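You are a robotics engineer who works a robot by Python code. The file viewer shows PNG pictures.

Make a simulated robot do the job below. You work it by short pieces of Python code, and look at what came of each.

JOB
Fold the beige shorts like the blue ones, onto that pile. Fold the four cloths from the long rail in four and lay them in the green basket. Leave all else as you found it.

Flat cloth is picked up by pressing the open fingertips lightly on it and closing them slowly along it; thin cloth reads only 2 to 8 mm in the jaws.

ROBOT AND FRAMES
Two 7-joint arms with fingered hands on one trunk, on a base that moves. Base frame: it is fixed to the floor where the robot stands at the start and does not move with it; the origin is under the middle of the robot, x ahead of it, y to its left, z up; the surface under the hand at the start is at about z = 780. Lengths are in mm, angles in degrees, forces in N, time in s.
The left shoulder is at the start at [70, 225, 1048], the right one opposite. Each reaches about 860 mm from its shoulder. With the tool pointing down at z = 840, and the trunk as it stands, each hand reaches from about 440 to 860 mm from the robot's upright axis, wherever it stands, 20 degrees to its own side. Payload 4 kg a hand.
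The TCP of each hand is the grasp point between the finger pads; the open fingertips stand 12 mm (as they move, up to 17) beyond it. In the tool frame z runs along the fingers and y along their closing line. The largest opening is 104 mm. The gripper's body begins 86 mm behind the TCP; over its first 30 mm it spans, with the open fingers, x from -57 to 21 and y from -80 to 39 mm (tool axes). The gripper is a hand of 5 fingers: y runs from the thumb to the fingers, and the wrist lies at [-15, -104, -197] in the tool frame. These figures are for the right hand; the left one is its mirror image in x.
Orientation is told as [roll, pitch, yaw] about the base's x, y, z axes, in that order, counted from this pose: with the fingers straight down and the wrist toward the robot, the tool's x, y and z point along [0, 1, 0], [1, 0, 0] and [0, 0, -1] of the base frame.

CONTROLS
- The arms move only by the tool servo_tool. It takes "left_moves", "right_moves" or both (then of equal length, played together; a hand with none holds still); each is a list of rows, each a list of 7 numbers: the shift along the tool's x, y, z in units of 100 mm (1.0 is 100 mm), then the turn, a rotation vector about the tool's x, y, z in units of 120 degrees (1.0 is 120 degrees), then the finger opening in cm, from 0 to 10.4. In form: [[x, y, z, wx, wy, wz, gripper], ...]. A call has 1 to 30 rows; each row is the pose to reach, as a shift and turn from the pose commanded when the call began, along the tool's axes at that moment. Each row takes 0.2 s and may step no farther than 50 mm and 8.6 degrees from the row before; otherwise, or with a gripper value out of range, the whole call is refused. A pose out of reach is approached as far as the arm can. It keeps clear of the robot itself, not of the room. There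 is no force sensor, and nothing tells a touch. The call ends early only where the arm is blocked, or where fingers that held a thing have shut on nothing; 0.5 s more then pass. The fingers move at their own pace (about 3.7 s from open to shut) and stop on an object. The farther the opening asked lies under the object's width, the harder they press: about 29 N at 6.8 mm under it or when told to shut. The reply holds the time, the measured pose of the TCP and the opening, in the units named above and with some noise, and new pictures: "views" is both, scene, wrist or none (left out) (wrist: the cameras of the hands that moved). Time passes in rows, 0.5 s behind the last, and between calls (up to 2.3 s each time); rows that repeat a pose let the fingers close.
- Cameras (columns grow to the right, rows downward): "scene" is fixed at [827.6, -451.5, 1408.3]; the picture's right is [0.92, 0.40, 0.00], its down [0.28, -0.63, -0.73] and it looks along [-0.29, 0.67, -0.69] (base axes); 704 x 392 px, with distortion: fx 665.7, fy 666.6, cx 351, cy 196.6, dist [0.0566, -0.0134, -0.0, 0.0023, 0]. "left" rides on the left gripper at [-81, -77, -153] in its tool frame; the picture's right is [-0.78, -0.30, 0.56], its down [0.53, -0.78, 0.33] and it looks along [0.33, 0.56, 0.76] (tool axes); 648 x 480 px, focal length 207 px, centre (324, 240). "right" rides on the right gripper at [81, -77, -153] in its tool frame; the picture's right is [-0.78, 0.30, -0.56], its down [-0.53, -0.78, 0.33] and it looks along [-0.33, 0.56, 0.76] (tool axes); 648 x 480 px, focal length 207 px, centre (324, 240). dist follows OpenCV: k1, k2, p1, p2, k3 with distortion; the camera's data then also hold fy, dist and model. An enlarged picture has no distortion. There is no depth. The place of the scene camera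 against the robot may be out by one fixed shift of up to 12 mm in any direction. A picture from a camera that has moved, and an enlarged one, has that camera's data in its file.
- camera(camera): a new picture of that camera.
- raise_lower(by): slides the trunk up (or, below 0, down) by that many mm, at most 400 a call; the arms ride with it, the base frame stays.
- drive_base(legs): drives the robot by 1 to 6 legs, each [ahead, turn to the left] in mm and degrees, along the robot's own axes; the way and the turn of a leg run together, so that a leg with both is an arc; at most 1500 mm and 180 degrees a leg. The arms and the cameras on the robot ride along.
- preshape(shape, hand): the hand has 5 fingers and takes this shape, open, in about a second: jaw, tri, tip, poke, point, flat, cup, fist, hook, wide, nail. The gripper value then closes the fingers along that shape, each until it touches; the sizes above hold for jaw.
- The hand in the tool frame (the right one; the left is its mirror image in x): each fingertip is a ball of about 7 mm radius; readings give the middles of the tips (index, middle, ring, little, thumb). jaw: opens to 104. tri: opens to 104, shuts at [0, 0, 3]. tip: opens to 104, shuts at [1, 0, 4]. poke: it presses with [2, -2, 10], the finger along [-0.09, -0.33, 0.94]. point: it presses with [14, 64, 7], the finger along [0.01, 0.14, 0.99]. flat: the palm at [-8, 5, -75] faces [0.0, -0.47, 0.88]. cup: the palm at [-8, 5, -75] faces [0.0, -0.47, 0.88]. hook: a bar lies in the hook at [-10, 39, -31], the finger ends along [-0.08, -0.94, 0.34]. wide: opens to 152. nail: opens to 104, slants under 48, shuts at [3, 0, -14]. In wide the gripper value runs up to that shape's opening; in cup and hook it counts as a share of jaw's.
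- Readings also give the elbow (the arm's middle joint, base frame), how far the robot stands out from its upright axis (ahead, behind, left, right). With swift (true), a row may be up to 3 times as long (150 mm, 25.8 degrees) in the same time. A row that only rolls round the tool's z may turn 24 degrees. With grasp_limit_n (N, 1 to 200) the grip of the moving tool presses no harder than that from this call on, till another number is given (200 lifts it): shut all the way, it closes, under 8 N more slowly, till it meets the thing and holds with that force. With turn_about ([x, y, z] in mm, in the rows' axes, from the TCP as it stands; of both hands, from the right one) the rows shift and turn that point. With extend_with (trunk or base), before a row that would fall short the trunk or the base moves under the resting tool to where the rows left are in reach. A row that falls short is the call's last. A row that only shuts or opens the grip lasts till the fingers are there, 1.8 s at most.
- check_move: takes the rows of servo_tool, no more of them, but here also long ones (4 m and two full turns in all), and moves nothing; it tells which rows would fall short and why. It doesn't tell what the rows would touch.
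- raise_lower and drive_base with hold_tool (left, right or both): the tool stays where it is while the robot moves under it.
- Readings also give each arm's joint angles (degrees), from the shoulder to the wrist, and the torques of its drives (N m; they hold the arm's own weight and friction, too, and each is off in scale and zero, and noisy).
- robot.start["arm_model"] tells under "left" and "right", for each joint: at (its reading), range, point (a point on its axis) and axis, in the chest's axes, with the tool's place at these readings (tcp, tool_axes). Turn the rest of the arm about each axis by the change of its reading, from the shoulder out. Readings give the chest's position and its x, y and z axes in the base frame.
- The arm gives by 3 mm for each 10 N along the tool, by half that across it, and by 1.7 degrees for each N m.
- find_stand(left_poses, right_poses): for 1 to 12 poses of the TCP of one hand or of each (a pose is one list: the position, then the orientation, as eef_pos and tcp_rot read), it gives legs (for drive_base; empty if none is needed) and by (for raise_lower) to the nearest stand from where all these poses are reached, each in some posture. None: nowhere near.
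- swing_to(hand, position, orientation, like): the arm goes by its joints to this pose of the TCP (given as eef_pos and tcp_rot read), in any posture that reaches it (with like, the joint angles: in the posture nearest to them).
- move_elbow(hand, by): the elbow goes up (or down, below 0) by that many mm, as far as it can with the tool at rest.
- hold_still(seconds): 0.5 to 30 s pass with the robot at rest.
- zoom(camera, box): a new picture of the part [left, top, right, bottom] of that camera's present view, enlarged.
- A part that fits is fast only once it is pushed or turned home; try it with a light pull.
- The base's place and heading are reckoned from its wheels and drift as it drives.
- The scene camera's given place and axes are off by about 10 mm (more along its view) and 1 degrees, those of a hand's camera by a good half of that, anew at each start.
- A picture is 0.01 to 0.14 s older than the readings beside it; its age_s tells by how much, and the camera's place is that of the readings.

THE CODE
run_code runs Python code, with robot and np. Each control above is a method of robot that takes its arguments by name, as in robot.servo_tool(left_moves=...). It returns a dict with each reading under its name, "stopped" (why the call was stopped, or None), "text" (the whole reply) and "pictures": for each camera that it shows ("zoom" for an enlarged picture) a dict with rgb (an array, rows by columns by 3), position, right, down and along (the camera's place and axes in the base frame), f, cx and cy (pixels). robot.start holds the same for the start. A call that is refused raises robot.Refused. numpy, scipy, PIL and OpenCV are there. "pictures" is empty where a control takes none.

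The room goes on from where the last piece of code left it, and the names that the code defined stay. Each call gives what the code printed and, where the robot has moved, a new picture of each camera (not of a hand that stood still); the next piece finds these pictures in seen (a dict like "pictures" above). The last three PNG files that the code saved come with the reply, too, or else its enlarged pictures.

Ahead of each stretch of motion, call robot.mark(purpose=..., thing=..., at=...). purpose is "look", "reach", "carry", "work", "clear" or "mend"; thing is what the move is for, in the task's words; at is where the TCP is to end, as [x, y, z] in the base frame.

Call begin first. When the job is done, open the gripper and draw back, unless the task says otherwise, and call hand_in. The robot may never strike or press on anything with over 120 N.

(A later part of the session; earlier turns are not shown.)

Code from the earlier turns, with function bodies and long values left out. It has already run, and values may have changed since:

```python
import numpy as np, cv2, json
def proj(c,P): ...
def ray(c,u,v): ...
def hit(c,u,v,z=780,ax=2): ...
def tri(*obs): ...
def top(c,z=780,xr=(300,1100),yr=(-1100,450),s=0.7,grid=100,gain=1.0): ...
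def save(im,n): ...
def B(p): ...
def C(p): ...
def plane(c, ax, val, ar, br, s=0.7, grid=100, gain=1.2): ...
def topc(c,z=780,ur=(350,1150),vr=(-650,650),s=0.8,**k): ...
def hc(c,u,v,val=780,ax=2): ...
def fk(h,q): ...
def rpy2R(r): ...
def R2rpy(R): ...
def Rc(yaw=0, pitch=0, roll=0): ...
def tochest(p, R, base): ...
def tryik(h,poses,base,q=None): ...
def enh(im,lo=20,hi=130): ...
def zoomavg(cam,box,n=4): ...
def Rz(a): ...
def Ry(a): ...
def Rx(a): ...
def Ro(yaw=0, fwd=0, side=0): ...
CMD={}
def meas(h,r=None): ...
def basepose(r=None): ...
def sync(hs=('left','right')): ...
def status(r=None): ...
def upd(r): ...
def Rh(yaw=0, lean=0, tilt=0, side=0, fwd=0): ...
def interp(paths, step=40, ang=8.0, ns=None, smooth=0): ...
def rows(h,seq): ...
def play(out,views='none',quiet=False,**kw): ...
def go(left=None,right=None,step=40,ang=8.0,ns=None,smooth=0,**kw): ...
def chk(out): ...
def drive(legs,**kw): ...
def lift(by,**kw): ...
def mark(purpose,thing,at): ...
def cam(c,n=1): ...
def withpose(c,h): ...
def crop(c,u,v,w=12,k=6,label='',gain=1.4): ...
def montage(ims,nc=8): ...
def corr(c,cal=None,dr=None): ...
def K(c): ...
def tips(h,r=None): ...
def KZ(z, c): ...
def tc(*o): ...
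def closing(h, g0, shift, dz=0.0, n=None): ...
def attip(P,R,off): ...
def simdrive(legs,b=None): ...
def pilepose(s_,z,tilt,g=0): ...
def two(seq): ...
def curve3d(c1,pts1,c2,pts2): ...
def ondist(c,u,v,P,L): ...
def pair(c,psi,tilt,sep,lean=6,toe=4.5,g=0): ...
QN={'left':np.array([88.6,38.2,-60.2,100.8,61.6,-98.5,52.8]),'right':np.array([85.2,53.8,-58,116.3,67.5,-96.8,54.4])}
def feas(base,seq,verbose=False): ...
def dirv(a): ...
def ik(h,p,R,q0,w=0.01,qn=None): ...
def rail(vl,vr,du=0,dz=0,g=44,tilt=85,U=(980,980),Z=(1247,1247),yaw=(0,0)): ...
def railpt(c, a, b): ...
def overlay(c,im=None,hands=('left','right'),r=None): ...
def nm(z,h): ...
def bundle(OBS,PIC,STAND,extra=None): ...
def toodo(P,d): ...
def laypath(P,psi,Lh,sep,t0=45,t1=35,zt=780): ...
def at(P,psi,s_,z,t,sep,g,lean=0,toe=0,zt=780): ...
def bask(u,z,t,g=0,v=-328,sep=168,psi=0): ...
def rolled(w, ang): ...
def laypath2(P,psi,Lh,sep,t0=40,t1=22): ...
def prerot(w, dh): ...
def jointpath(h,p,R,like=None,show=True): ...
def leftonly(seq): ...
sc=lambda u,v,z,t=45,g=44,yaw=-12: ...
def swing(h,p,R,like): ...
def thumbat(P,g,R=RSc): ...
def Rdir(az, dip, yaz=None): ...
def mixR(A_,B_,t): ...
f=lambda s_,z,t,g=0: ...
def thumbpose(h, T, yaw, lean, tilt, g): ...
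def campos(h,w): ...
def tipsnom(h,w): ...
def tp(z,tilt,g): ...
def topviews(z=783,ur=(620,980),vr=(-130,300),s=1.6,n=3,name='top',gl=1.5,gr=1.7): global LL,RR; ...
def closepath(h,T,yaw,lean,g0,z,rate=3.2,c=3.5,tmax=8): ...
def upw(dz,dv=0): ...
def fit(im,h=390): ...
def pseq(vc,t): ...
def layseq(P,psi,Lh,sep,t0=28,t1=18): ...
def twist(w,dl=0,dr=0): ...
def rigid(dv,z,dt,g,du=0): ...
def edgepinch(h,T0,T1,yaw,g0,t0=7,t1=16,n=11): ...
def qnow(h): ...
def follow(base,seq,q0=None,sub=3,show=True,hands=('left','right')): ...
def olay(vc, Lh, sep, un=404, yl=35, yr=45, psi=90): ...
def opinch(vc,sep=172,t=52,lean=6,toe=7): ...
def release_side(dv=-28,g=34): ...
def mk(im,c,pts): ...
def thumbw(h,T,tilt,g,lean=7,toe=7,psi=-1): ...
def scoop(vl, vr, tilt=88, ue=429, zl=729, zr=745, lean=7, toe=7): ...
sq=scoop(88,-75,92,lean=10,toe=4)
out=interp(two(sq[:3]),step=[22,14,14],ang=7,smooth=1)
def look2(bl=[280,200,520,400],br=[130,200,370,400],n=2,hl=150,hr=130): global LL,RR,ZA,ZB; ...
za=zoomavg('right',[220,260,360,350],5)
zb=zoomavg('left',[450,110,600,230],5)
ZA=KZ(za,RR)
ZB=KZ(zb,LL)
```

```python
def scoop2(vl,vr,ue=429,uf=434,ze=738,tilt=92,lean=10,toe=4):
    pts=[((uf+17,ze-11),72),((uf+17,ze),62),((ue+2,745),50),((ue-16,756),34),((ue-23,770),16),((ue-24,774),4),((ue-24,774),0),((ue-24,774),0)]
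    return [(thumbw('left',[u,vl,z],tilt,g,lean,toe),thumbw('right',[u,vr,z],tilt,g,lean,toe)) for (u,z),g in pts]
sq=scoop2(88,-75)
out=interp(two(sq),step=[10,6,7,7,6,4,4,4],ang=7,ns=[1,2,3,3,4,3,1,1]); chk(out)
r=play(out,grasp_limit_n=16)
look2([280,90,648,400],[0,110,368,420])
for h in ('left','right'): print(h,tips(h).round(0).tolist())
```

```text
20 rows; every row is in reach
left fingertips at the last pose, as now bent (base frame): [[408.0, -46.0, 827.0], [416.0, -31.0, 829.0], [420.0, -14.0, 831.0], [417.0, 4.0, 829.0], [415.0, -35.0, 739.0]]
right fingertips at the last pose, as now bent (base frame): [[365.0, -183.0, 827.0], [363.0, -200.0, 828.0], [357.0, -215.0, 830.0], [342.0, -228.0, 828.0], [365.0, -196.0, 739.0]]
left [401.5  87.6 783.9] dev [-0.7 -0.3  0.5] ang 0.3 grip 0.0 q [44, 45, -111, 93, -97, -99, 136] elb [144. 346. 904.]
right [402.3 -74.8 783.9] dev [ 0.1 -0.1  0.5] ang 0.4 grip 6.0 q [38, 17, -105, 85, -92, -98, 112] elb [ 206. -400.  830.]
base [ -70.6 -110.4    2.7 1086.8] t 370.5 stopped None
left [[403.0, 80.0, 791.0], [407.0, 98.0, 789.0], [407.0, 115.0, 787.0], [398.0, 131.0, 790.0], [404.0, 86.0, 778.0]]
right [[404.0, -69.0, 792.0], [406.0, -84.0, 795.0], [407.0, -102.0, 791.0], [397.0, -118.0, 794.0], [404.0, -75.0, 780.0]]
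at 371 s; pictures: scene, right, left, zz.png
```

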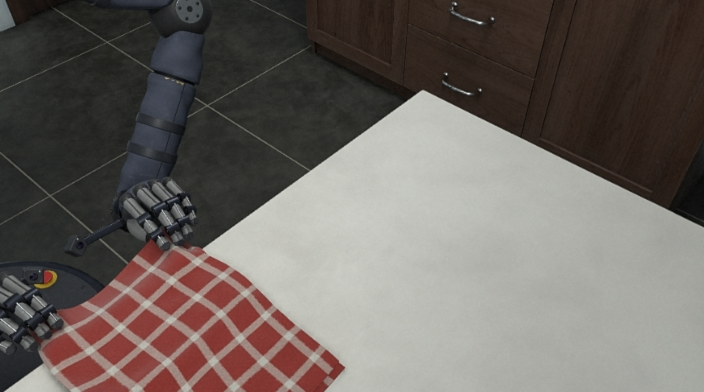

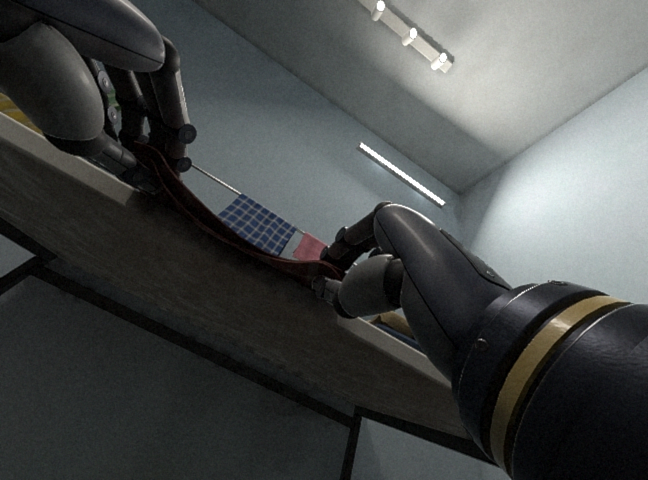

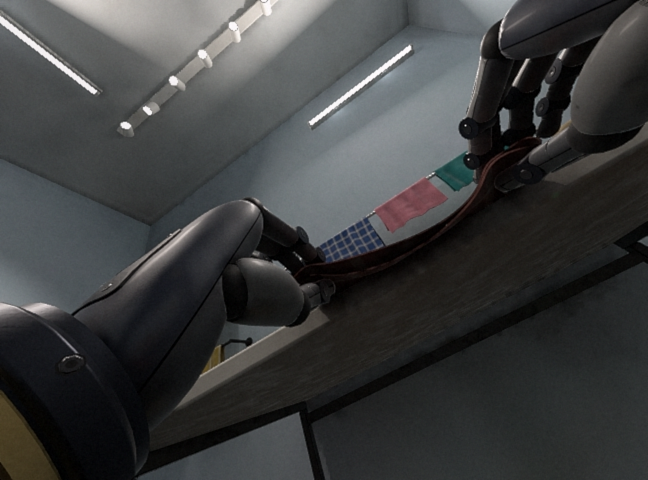

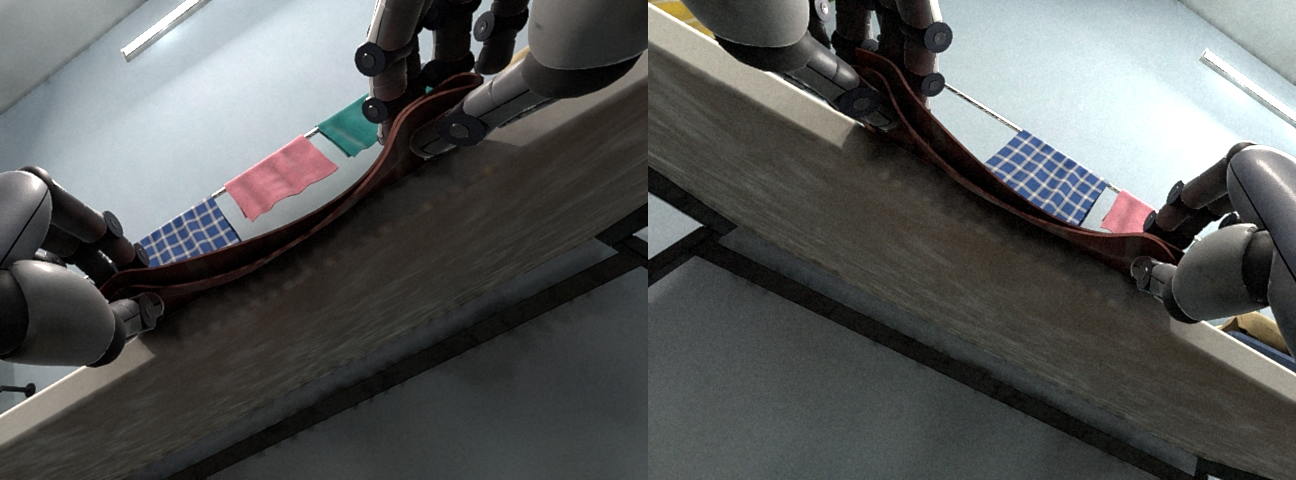

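```python
SEP=float(np.linalg.norm(CMD['left'][0]-CMD['right'][0])); print(SEP)
def bk(u,z,t,g=0,v=-328,psi=0,sep=None,lean=10,toe=4): return pair([u,v,z],psi,t,sep or SEP,lean,toe,g)
def zig(u0,L,zf=786,v=-328,**k):
    # L: cloth length from the pinch to the free edge; the pinch is about 22 from the held edge
    h=(L+22)/2; r=h-22; uf=u0+h
    a=[bk(u0,zf+L+14,30,v=v,**k),bk(u0,zf+L-6,28,v=v,**k),bk(u0+26,zf+L-24,28,v=v,**k),bk(u0+h-14,zf+L-h+16,28,v=v,**k)]
    b=[bk(uf-0.34*r,zf+0.88*r,25,v=v,**k),bk(uf-0.63*r,zf+0.64*r,21,v=v,**k),bk(uf-0.86*r,zf+0.38*r,17,v=v,**k),bk(u0+24,zf+19,15,v=v,**k)]
    return a,b
a,b=zig(873,278)
carry=bk(850,1175,48)
for base in [(248,-152,-14,1087),(248,-152,-14,1140)]:
    print(base); q=follow(base,[carry]+a[1:]+b[1::2],QN)
```

```text
162.54082303919924
(248, -152, -14, 1087)
l [850, -247, 1175] e0 m25/j6 [111, 28, -87, 113, 27, -90, 89] elb [676, 116, 1195]
l [873, -247, 1058] e0 m33/j6 [105, 29, -92, 107, 40, -82, 92] elb [684, 120, 1165]
l [899, -247, 1040] e0 m37/j6 [103, 29, -93, 103, 37, -78, 91] elb [687, 118, 1153]
l [1009, -247, 930] e0 m47/j2 [91, 24, -98, 79, 27, -57, 90] elb [698, 88, 1091]
l [942, -247, 868] e0 m48/j3 [87, 27, -99, 90, 27, -64, 96] elb [696, 103, 1069]
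l [897, -247, 805] e0 m46/j3 [82, 27, -101, 94, 27, -66, 100] elb [693, 105, 1042]
r [850, -409, 1175] e0 m37/j4 [82, 42, -52, 107, 41, -53, 46] elb [456, -653, 1062]
r [873, -409, 1058] e0 m46/j4 [79, 39, -59, 98, 52, -58, 40] elb [472, -639, 1048]
r [899, -409, 1040] e0 m51/j4 [78, 36, -60, 93, 51, -55, 38] elb [484, -627, 1041]
r [1009, -409, 930] e0 m38/j4 [74, 20, -64, 60, 53, -35, 23] elb [536, -555, 1010]
r [942, -409, 868] e0 m51/j2 [67, 28, -65, 76, 47, -41, 33] elb [498, -592, 979]
r [897, -409, 805] e0 m55/j2 [62, 32, -67, 82, 46, -43, 36] elb [473, -605, 956]
(248, -152, -14, 1140)
l [850, -247, 1175] e0 m24/j6 [106, 29, -91, 116, 21, -91, 94] elb [683, 117, 1224]
l [873, -247, 1058] e0 m35/j6 [101, 29, -96, 109, 34, -80, 97] elb [688, 120, 1197]
l [899, -247, 1040] e0 m39/j6 [99, 29, -98, 104, 31, -76, 97] elb [690, 118, 1185]
l [1009, -247, 930] e0 m45/j3 [88, 23, -102, 77, 22, -54, 97] elb [699, 82, 1123]
l [942, -247, 868] e0 m44/j3 [83, 25, -103, 87, 22, -61, 101] elb [695, 95, 1100]
l [897, -247, 805] e0 m42/j3 [78, 25, -105, 90, 21, -62, 105] elb [690, 95, 1072]
r [850, -409, 1175] e0 m33/j4 [74, 44, -53, 111, 34, -49, 50] elb [443, -657, 1084]
r [873, -409, 1058] e0 m44/j4 [73, 40, -60, 100, 46, -54, 43] elb [461, -642, 1074]
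r [899, -409, 1040] e0 m50/j4 [73, 37, -61, 94, 45, -50, 41] elb [474, -630, 1068]
r [1009, -409, 930] e0 m35/j4 [71, 20, -67, 57, 51, -29, 24] elb [531, -550, 1042]
r [942, -409, 868] e0 m50/j2 [63, 27, -67, 72, 44, -36, 33] elb [493, -584, 1010]
r [897, -409, 805] e0 m53/j2 [57, 30, -68, 77, 43, -37, 36] elb [469, -595, 988]
at 371 s; pictures: none, as the robot has not moved
```

```python
def frombase(w,b_to):
    # the pose to hold now so that it stands at w once the base is at b_to
    b=basepose(); M=Rz(b[2]-b_to[2]); return tuple((np.array([b[0],b[1],0])+M@(np.array(p)-[b_to[0],b_to[1],0]),M@R,g) for p,R,g in w)
legs=[[0,-4],[322,-11]]; simdrive(legs)
c0=frombase(bk(850,1170,48),(247,-149,-12.3)); print(c0[0][0],c0[1][0])
seq=[bk(412,815,86,v=6,psi=-1),bk(455,880,72,v=4,psi=0),bk(515,965,60,v=-5,psi=2),bk(550,1085,52,v=-45,psi=8),c0]
out=interp(two(seq),step=[10,20,26,28,28],ang=6,smooth=1); chk(out)
mark('carry','red checked cloth',bk(873,1058,28)[1][0])
r=play(out)
```

```text
-71 -110 -1.3
249 -148 -12.3
[ 537.1  -48.7 1170. ] [ 579.2 -205.7 1170. ]
23 rows; every row is in reach
left fingertips at the last pose, as now bent (base frame): [[504.0, -214.0, 1174.0], [506.0, -197.0, 1170.0], [504.0, -180.0, 1169.0], [500.0, -163.0, 1178.0], [495.0, -208.0, 1166.0]]
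right fingertips at the last pose, as now bent (base frame): [[498.0, -364.0, 1175.0], [500.0, -379.0, 1175.0], [497.0, -397.0, 1172.0], [492.0, -413.0, 1181.0], [488.0, -369.0, 1166.0]]
left [ 536.4  -49.4 1170.4] dev [-0.7 -0.6  0.4] ang 0.3 grip 0.0 q [106, 25, -82, 111, 24, -91, 86] elb [ 278.  255. 1175.]
right [ 578.6 -206.4 1170.4] dev [-0.6 -0.7  0.4] ang 0.2 grip 4.8 q [90, 50, -65, 109, 41, -47, 54] elb [ 248. -560. 1096.]
base [ -70.6 -110.4    2.7 1087.9] t 375.6 stopped None
at 376 s; pictures: scene, right, left
```

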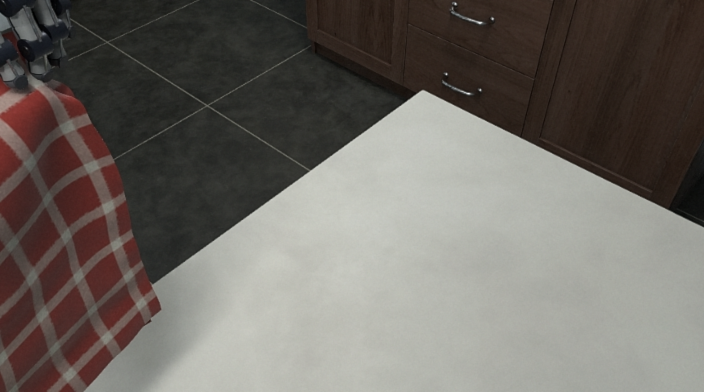

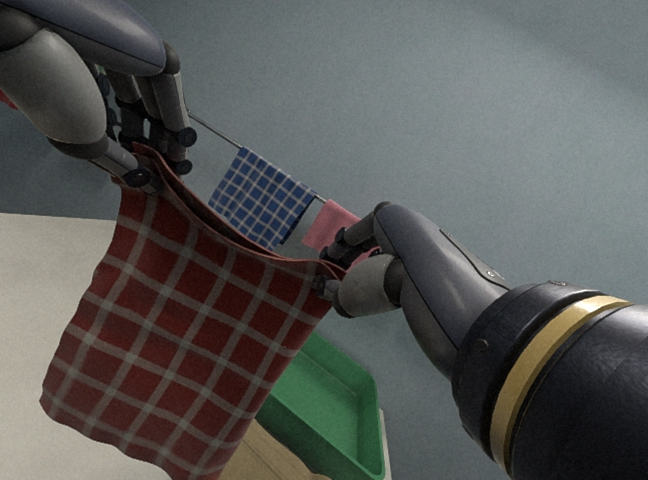

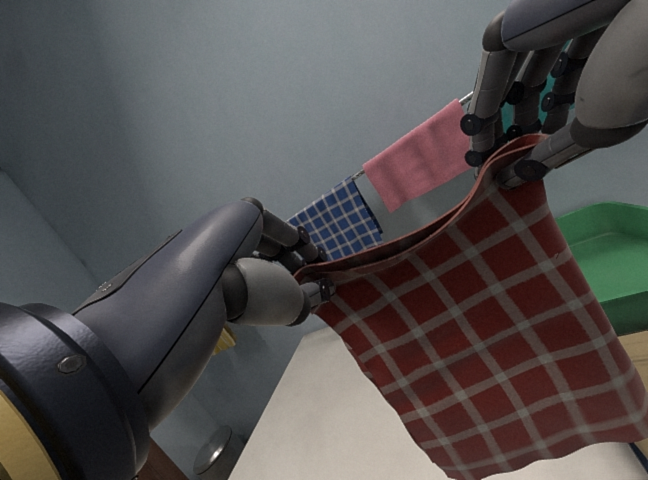

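```python
r=drive([[322,-17]])
r=upd(robot.hold_still(seconds=0.6))
LL=withpose(cam('left',1),'left'); RR=withpose(cam('right',1),'right')
a=topc(K(LL),868,(680,1120),(-560,-80),1.3,grid=50,gain=1.6); b=topc(K(RR),868,(680,1120),(-560,-80),1.3,grid=50,gain=1.7)
save(np.hstack([a,b]),'top')
```

```text
left [ 842.3 -272.  1169.4] dev [0. 0. 0.] ang 0.0 grip 0.0 q [106, 25, -82, 112, 23, -91, 86] elb [ 688.   97. 1174.]
right [ 833.9 -434.2 1170.2] dev [0. 0. 0.] ang 0.0 grip 4.8 q [90, 50, -65, 109, 41, -47, 54] elb [ 410. -669. 1096.]
base [ 245.9 -144.6  -15.3 1088. ] t 379.4 stopped None
at 380 s; pictures: scene, right, left, top.png
```

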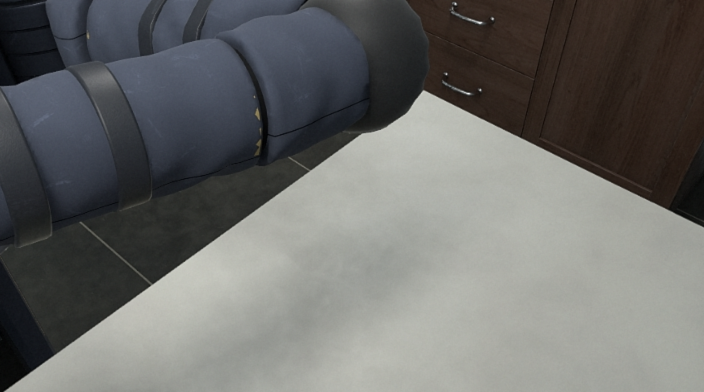

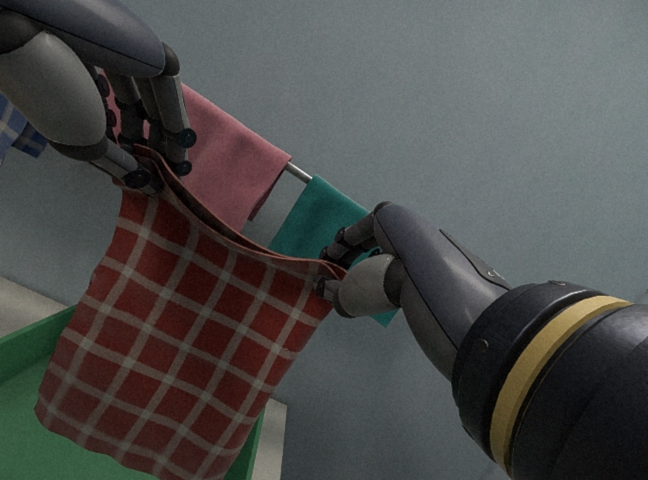

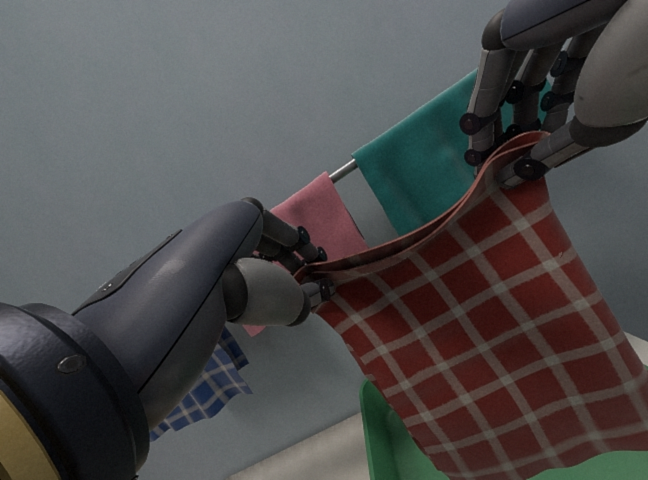

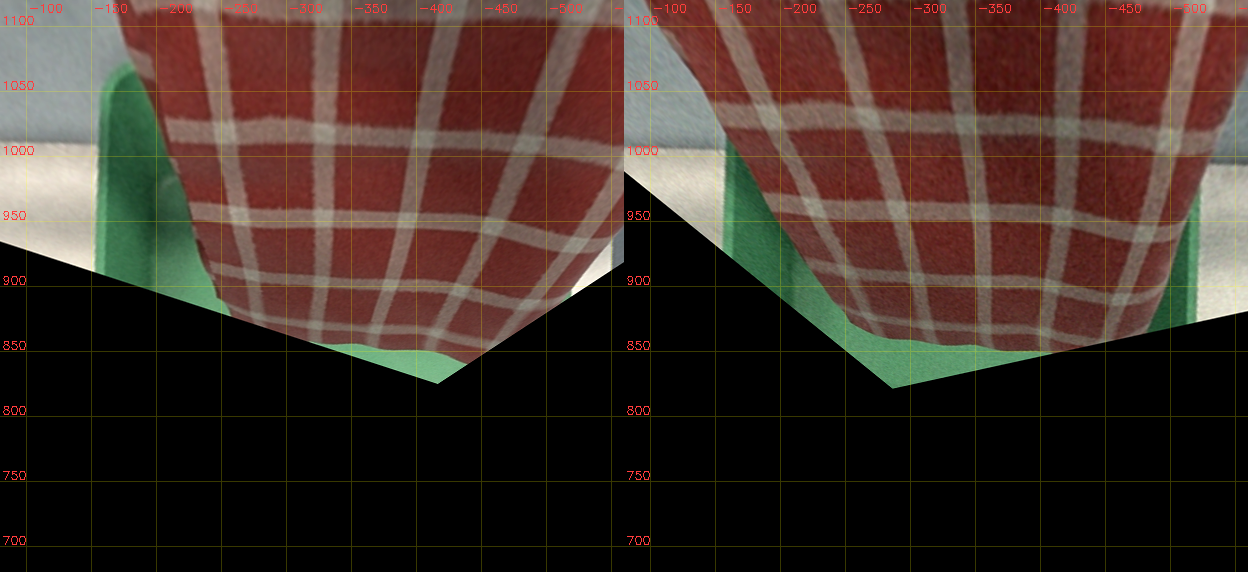

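```python
VB=-337
w=bk(870,1078,26,v=VB,psi=-1)
out=interp(two([w]),step=14,ang=4); chk(out)
r=play(out)
LL=withpose(cam('left',1),'left'); RR=withpose(cam('right',1),'right')
a=topc(K(LL),786,(680,1120),(-560,-80),1.3,grid=50,gain=1.8); b=topc(K(RR),786,(680,1120),(-560,-80),1.3,grid=50,gain=1.9)
save(np.hstack([a,b]),'top')
```

```text
8 rows; every row is in reach
left fingertips at the last pose, as now bent (base frame): [[759.0, -514.0, 1079.0], [764.0, -495.0, 1075.0], [768.0, -479.0, 1076.0], [772.0, -463.0, 1085.0], [751.0, -504.0, 1075.0]]
right fingertips at the last pose, as now bent (base frame): [[713.0, -655.0, 1080.0], [710.0, -671.0, 1078.0], [701.0, -686.0, 1077.0], [695.0, -702.0, 1086.0], [699.0, -657.0, 1075.0]]
left [ 871.5 -255.1 1078. ] dev [0.  0.7 0. ] ang 0.1 grip 0.0 q [98, 27, -79, 104, 39, -87, 83] elb [ 696.  107. 1137.]
right [ 868.  -417.4 1078.1] dev [-0.5  0.8  0.1] ang 0.1 grip 4.8 q [91, 40, -70, 95, 60, -54, 42] elb [ 455. -640. 1100.]
base [ 245.9 -144.6  -15.3 1088.6] t 383.4 stopped None
at 384 s; pictures: scene, right, left, top.png
```

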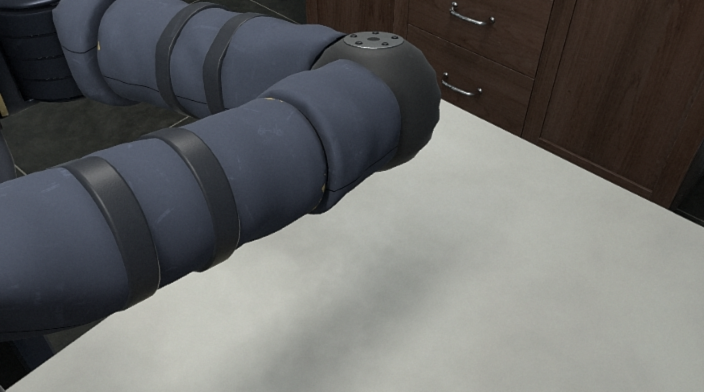

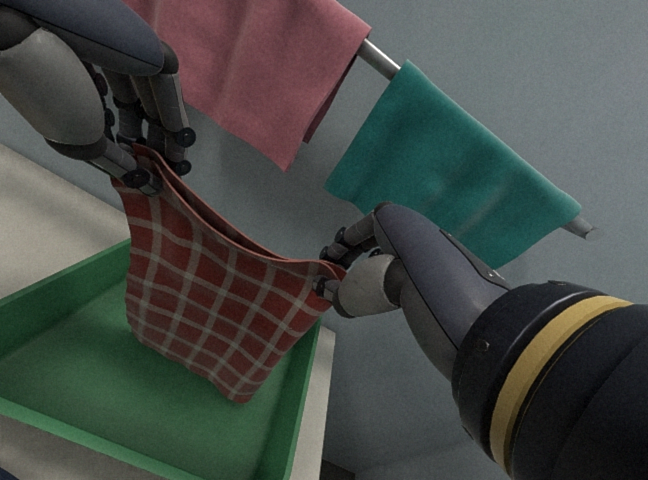

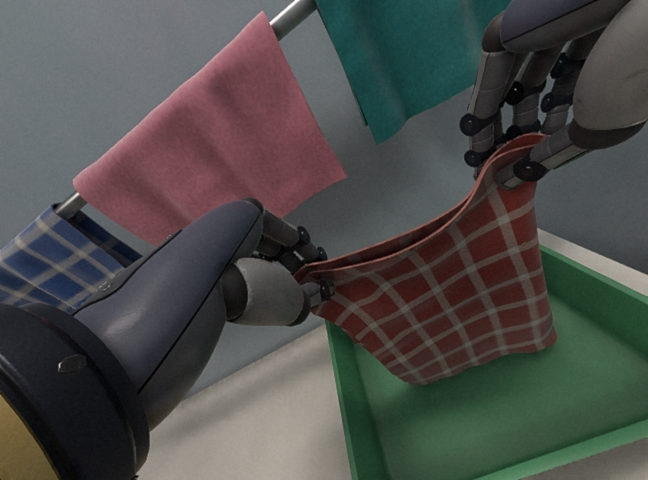

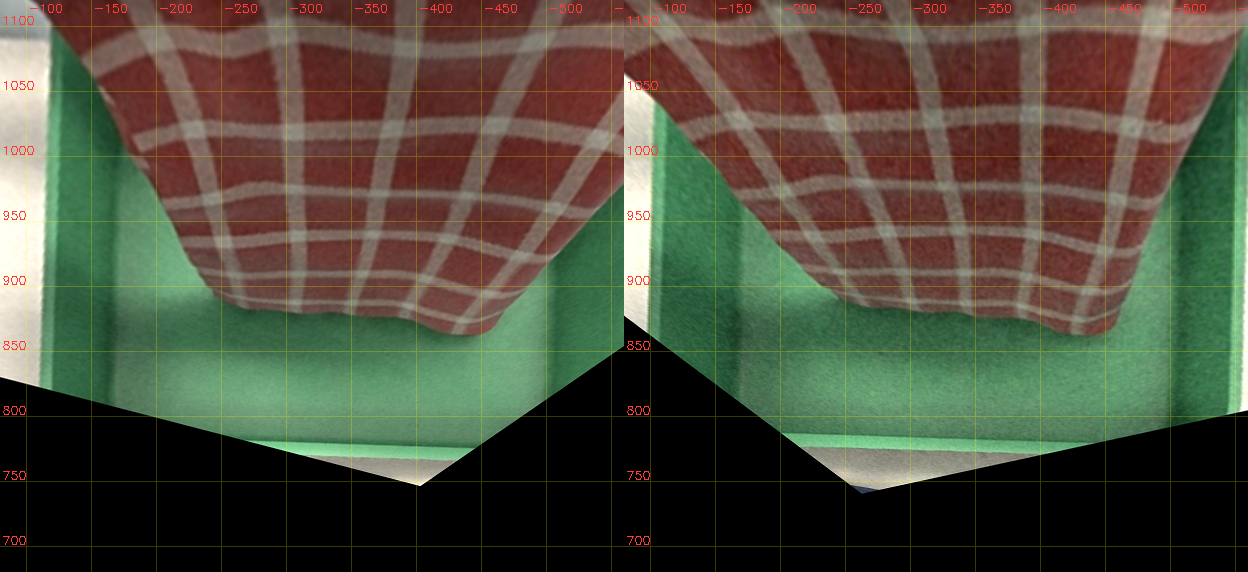

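```python
a,b=zig(872,272,v=VB,psi=-1)
a[1]=bk(870,1052,27,v=VB,psi=-1)
print([w[0][0].round(0).tolist() for w in a+b])
out=interp(two(a[1:]),step=[9,9,16],ang=4); chk(out)
mark('work','red checked cloth',b[-1][1][0])
r=play(out)
def bview(z=786,n=2,g=1.9):
    global LL,RR
    LL=withpose(cam('left',n),'left'); RR=withpose(cam('right',n),'right')
    a=topc(K(LL),z,(740,1100),(-540,-130),1.6,grid=50,gain=g); b=topc(K(RR),z,(740,1100),(-540,-130),1.6,grid=50,gain=g)
    save(np.hstack([a,b]),'top')
bview()
```

```text
[[873.0, -256.0, 1072.0], [871.0, -256.0, 1052.0], [899.0, -256.0, 1034.0], [1006.0, -256.0, 927.0], [978.0, -256.0, 896.0], [942.0, -256.0, 866.0], [913.0, -256.0, 834.0], [897.0, -256.0, 805.0]]
17 rows; every row is in reach
left fingertips at the last pose, as now bent (base frame): [[888.0, -554.0, 929.0], [893.0, -536.0, 924.0], [897.0, -520.0, 925.0], [900.0, -503.0, 934.0], [880.0, -544.0, 924.0]]
right fingertips at the last pose, as now bent (base frame): [[842.0, -696.0, 930.0], [839.0, -711.0, 928.0], [830.0, -727.0, 926.0], [824.0, -742.0, 936.0], [828.0, -698.0, 924.0]]
left [1005.5 -255.4  927.3] dev [-0.9  0.3  0.3] ang 0.1 grip 0.0 q [84, 24, -87, 78, 23, -60, 84] elb [ 700.   86. 1057.]
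right [1003.2 -417.7  928. ] dev [-0.4  0.5  1. ] ang 0.2 grip 4.8 q [80, 22, -77, 59, 58, -29, 28] elb [ 525. -560. 1038.]
base [ 245.8 -144.6  -15.3 1088.3] t 388.3 stopped None
at 388 s; pictures: scene, right, left, top.png
```

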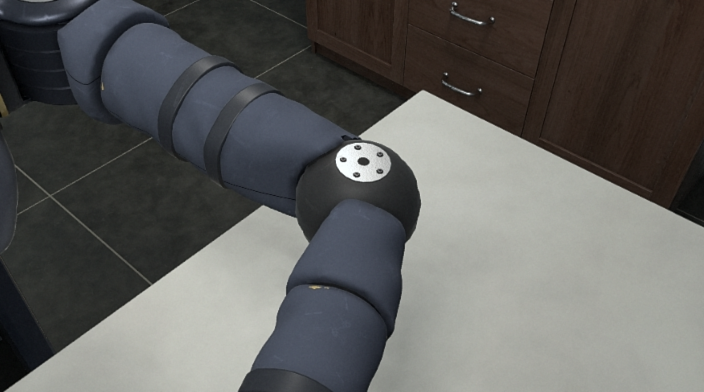

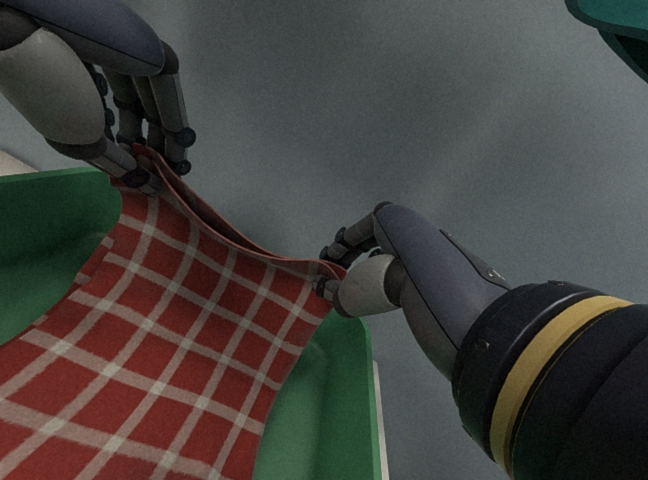

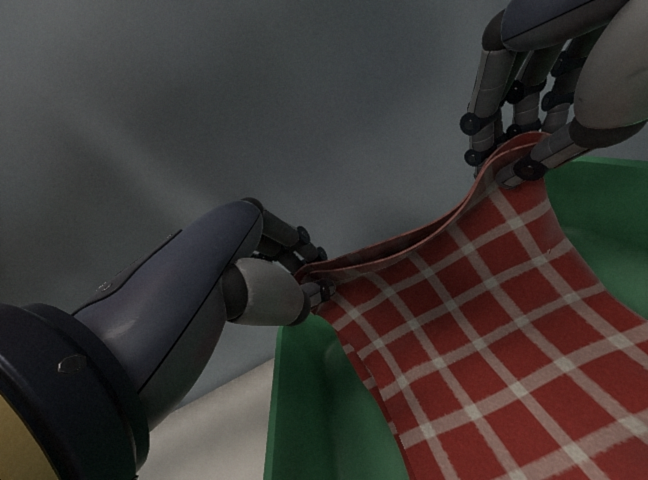

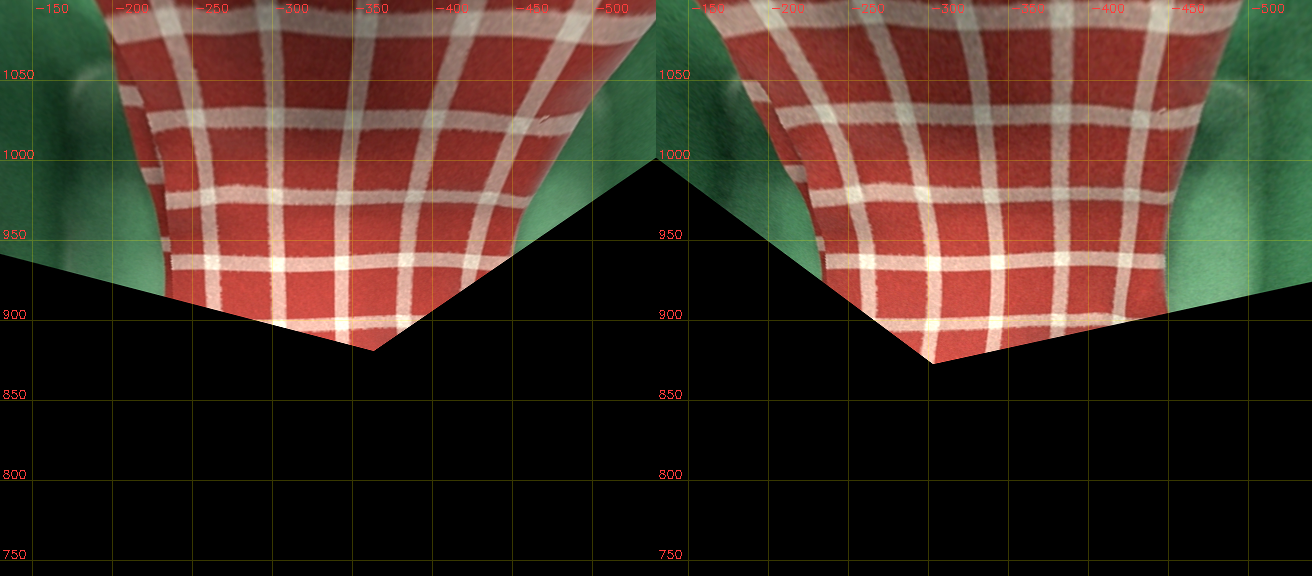

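```python
out=interp(two(b[:3]),step=14,ang=4,smooth=1); chk(out)
r=play(out)
bview()
```

```text
12 rows; every row is in reach
left fingertips at the last pose, as now bent (base frame): [[799.0, -527.0, 834.0], [803.0, -508.0, 830.0], [807.0, -492.0, 830.0], [812.0, -476.0, 840.0], [790.0, -516.0, 831.0]]
right fingertips at the last pose, as now bent (base frame): [[753.0, -668.0, 835.0], [750.0, -683.0, 832.0], [741.0, -699.0, 831.0], [736.0, -715.0, 841.0], [739.0, -670.0, 832.0]]
left [ 912.4 -255.   833.6] dev [-0.5  0.7  0.1] ang 0.3 grip 0.0 q [77, 27, -90, 92, 24, -68, 91] elb [ 692.  105. 1021.]
right [ 909.7 -417.8  833.9] dev [-0.4  0.5  0.4] ang 0.1 grip 4.8 q [72, 33, -79, 79, 51, -37, 40] elb [ 477. -607. 1004.]
base [ 245.9 -144.6  -15.3 1088.3] t 391.2 stopped None
at 391 s; pictures: scene, right, left, top.png
```

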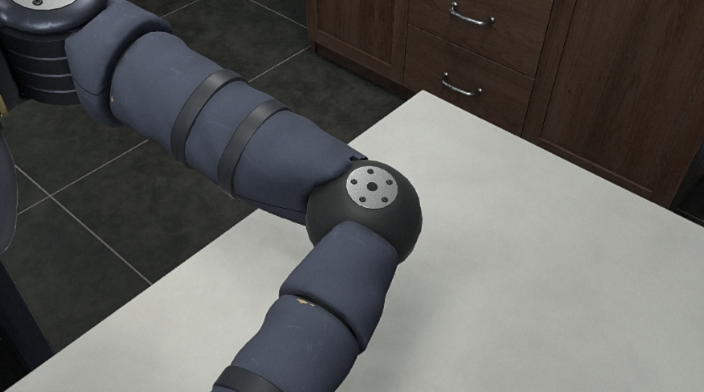

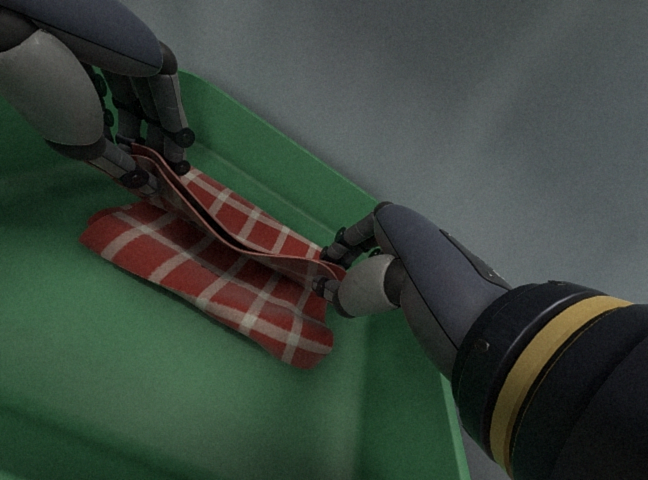

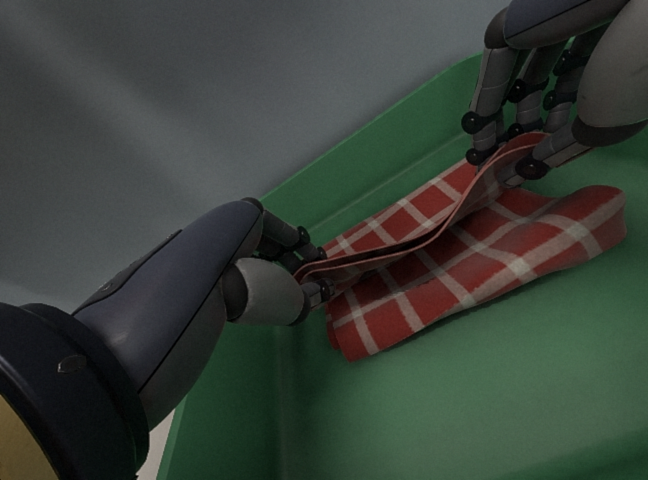

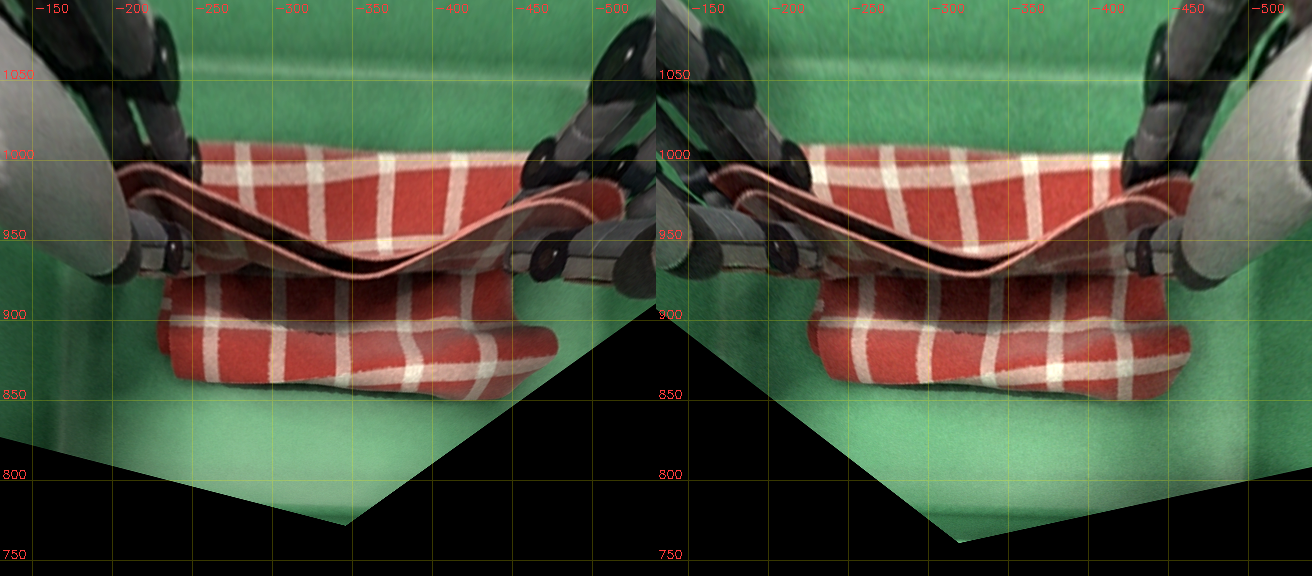

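```python
look2([310,170,648,380],[60,190,360,390],3,110,100)
Lk,Rk=K(LL),K(RR)
print('7th stripe',tc((Lk,520,266),(Rk,247,322)),tc((Lk,578,231),(Rk,293,340)),'6th',tc((Lk,358,312),(Rk,137,228)))
```

```text
7th stripe ([856.0, -377.0, 808.0], [1.0, 1.0]) ([859.0, -417.0, 809.0], [0.3, 0.3]) 6th ([882.0, -269.0, 811.0], [1.9, 1.9])
at 391 s; pictures: zz.png
```

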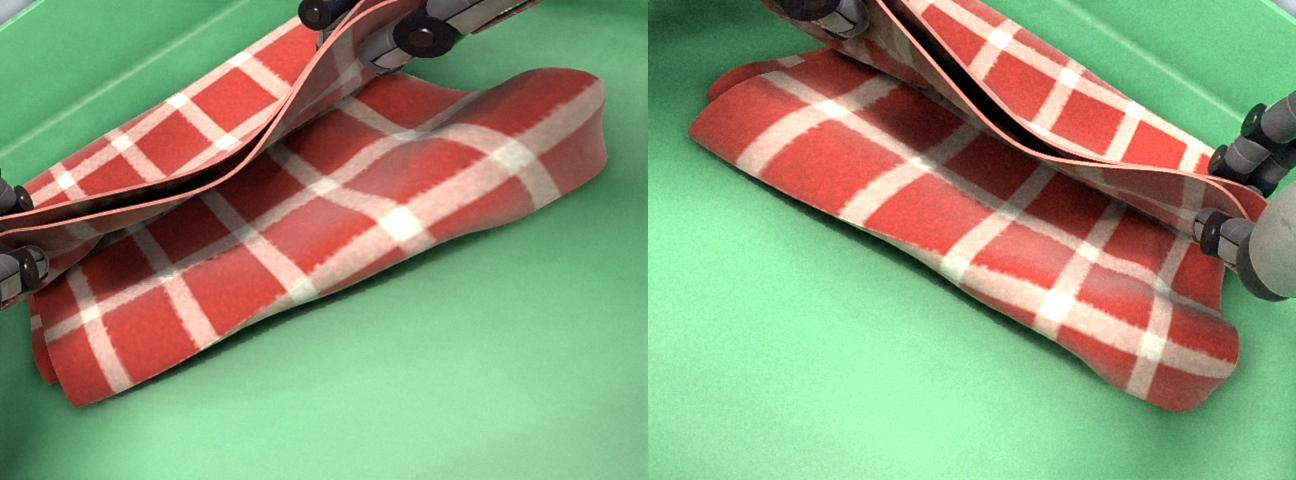

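```python
kb=dict(v=VB,psi=-1)
seq=[bk(930,900,22,**kb),bk(925,1000,26,**kb),bk(912,1063,27,**kb)]
out=interp(two(seq),step=[20,24,12],ang=4,smooth=1)
mark('mend','red checked cloth',seq[-1][1][0])
r=play(out)
look2([330,260,600,440],[70,290,310,460],3,100,90)
bview()
```

```text
left [ 912.7 -255.2 1063.8] dev [-0.7  0.5  0.8] ang 0.2 grip 0.0 q [96, 27, -80, 97, 35, -81, 80] elb [ 697.  105. 1124.]
right [ 909.6 -417.5 1063.5] dev [-1.   0.8  0.5] ang 0.2 grip 4.8 q [90, 35, -72, 86, 59, -50, 39] elb [ 478. -622. 1093.]
base [ 245.9 -144.6  -15.3 1088.8] t 394.5 stopped None
at 396 s; pictures: scene, right, left, zz.png, top.png
```

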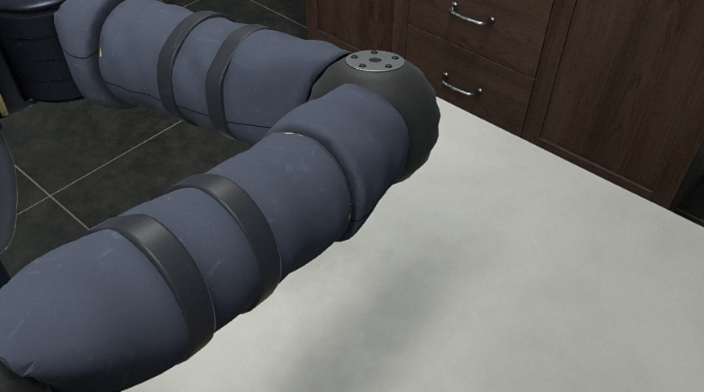

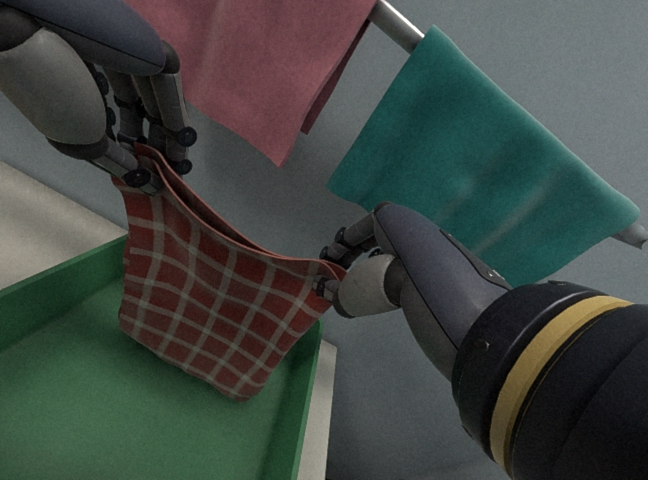

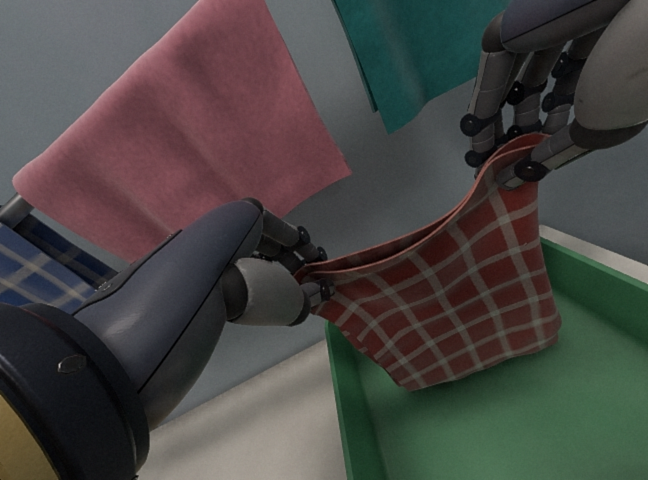

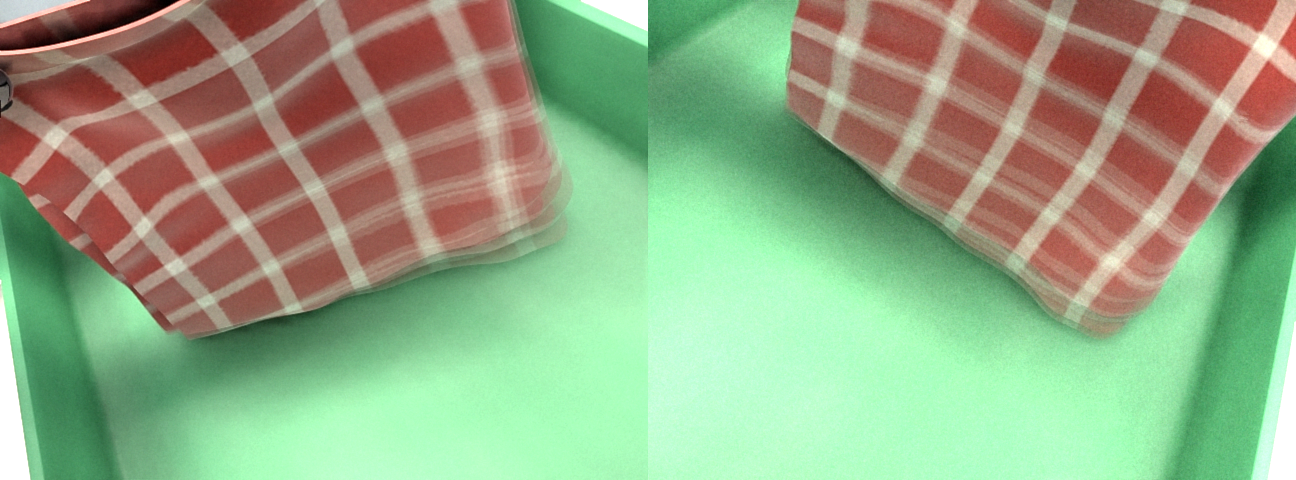

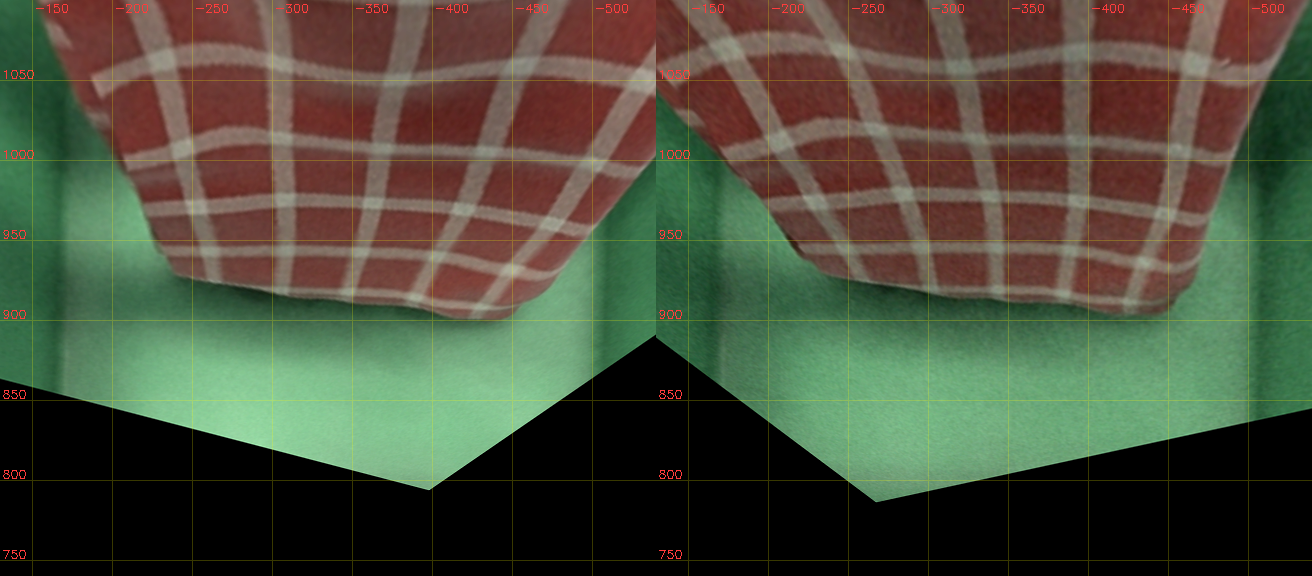

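```python
LL=withpose(cam('left',1),'left'); RR=withpose(cam('right',1),'right')
za=zoomavg('right',[100,270,290,410],1); zb=zoomavg('left',[380,270,570,410],1); ZA=KZ(za,RR); ZB=KZ(zb,LL)
save(np.hstack([enh(zb['rgb'],0,100),enh(za['rgb'],0,90)]),'zz')
```

```text
at 396 s; pictures: zz.png
```

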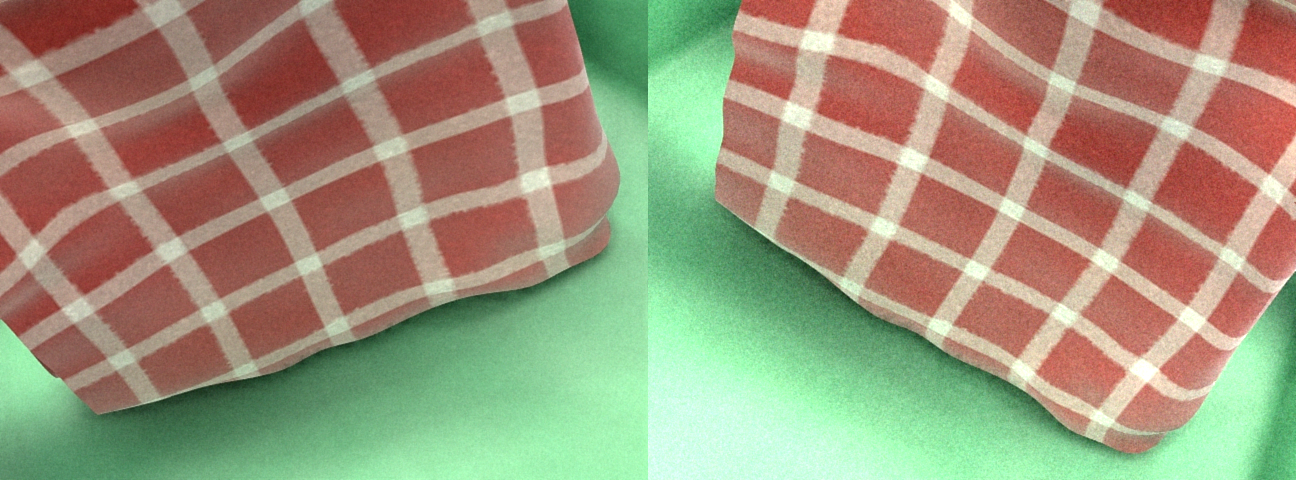

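```python
cols={'c2':[((172,249),(265,160)),((211,312),(235,228)),((247,370),(203,287))],'c3':[((237,142),(386,147)),((274,200),(363,209)),((306,265),(328,271)),((339,327),(291,327))],'c4':[((390,147),(452,261)),((414,218),(415,314)),((438,287),(375,371))],'c5':[((523,101),(543,321)),((535,178),(495,370)),((551,250),(452,419))]}
for k,v in cols.items(): print(k,[tc((ZB,*a),(ZA,*b)) for a,b in v])
```

```text
c2 [([922.0, -307.0, 887.0], [0.0, 0.0]), ([920.0, -306.0, 840.0], [0.1, 0.1]), ([912.0, -306.0, 805.0], [0.3, 0.3])]
c3 [([921.0, -343.0, 928.0], [0.2, 0.2]), ([921.0, -346.0, 887.0], [0.2, 0.2]), ([918.0, -346.0, 842.0], [0.1, 0.1]), ([909.0, -345.0, 810.0], [0.2, 0.2])]
c4 [([913.0, -385.0, 897.0], [0.4, 0.4]), ([911.0, -385.0, 855.0], [0.3, 0.3]), ([908.0, -384.0, 808.0], [0.2, 0.2])]
c5 [([909.0, -426.0, 893.0], [0.1, 0.1]), ([905.0, -424.0, 854.0], [0.1, 0.1]), ([901.0, -422.0, 812.0], [0.2, 0.2])]
at 396 s; pictures: none, as the robot has not moved
```

```python
seq=[bk(892,1086,27,**kb),bk(832,1083,27,**kb),bk(828,1066,27,**kb),bk(872,1062,27,**kb),bk(914,1050,27,**kb)]
out=interp(two(seq),step=[14,14,7,10,10],ang=4,smooth=1); chk(out)
r=play(out)
look2([340,270,600,460],[50,290,300,470],1,100,90)
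bview(n=1)
```

```text
21 rows; every row is in reach
left fingertips at the last pose, as now bent (base frame): [[801.0, -527.0, 1052.0], [806.0, -509.0, 1047.0], [810.0, -492.0, 1048.0], [814.0, -476.0, 1057.0], [793.0, -517.0, 1047.0]]
right fingertips at the last pose, as now bent (base frame): [[755.0, -668.0, 1053.0], [752.0, -684.0, 1051.0], [744.0, -700.0, 1049.0], [737.0, -715.0, 1059.0], [741.0, -670.0, 1047.0]]
left [ 914.4 -254.9 1050.5] dev [-1.   0.8  0.5] ang 0.2 grip 0.0 q [95, 27, -81, 97, 34, -80, 81] elb [ 698.  107. 1118.]
right [ 911.7 -417.7 1050.5] dev [-0.9  0.6  0.5] ang 0.3 grip 4.8 q [89, 36, -72, 86, 58, -49, 39] elb [ 478. -622. 1087.]
base [ 245.9 -144.6  -15.3 1087.5] t 401.1 stopped None
at 402 s; pictures: scene, right, left, zz.png, top.png
```

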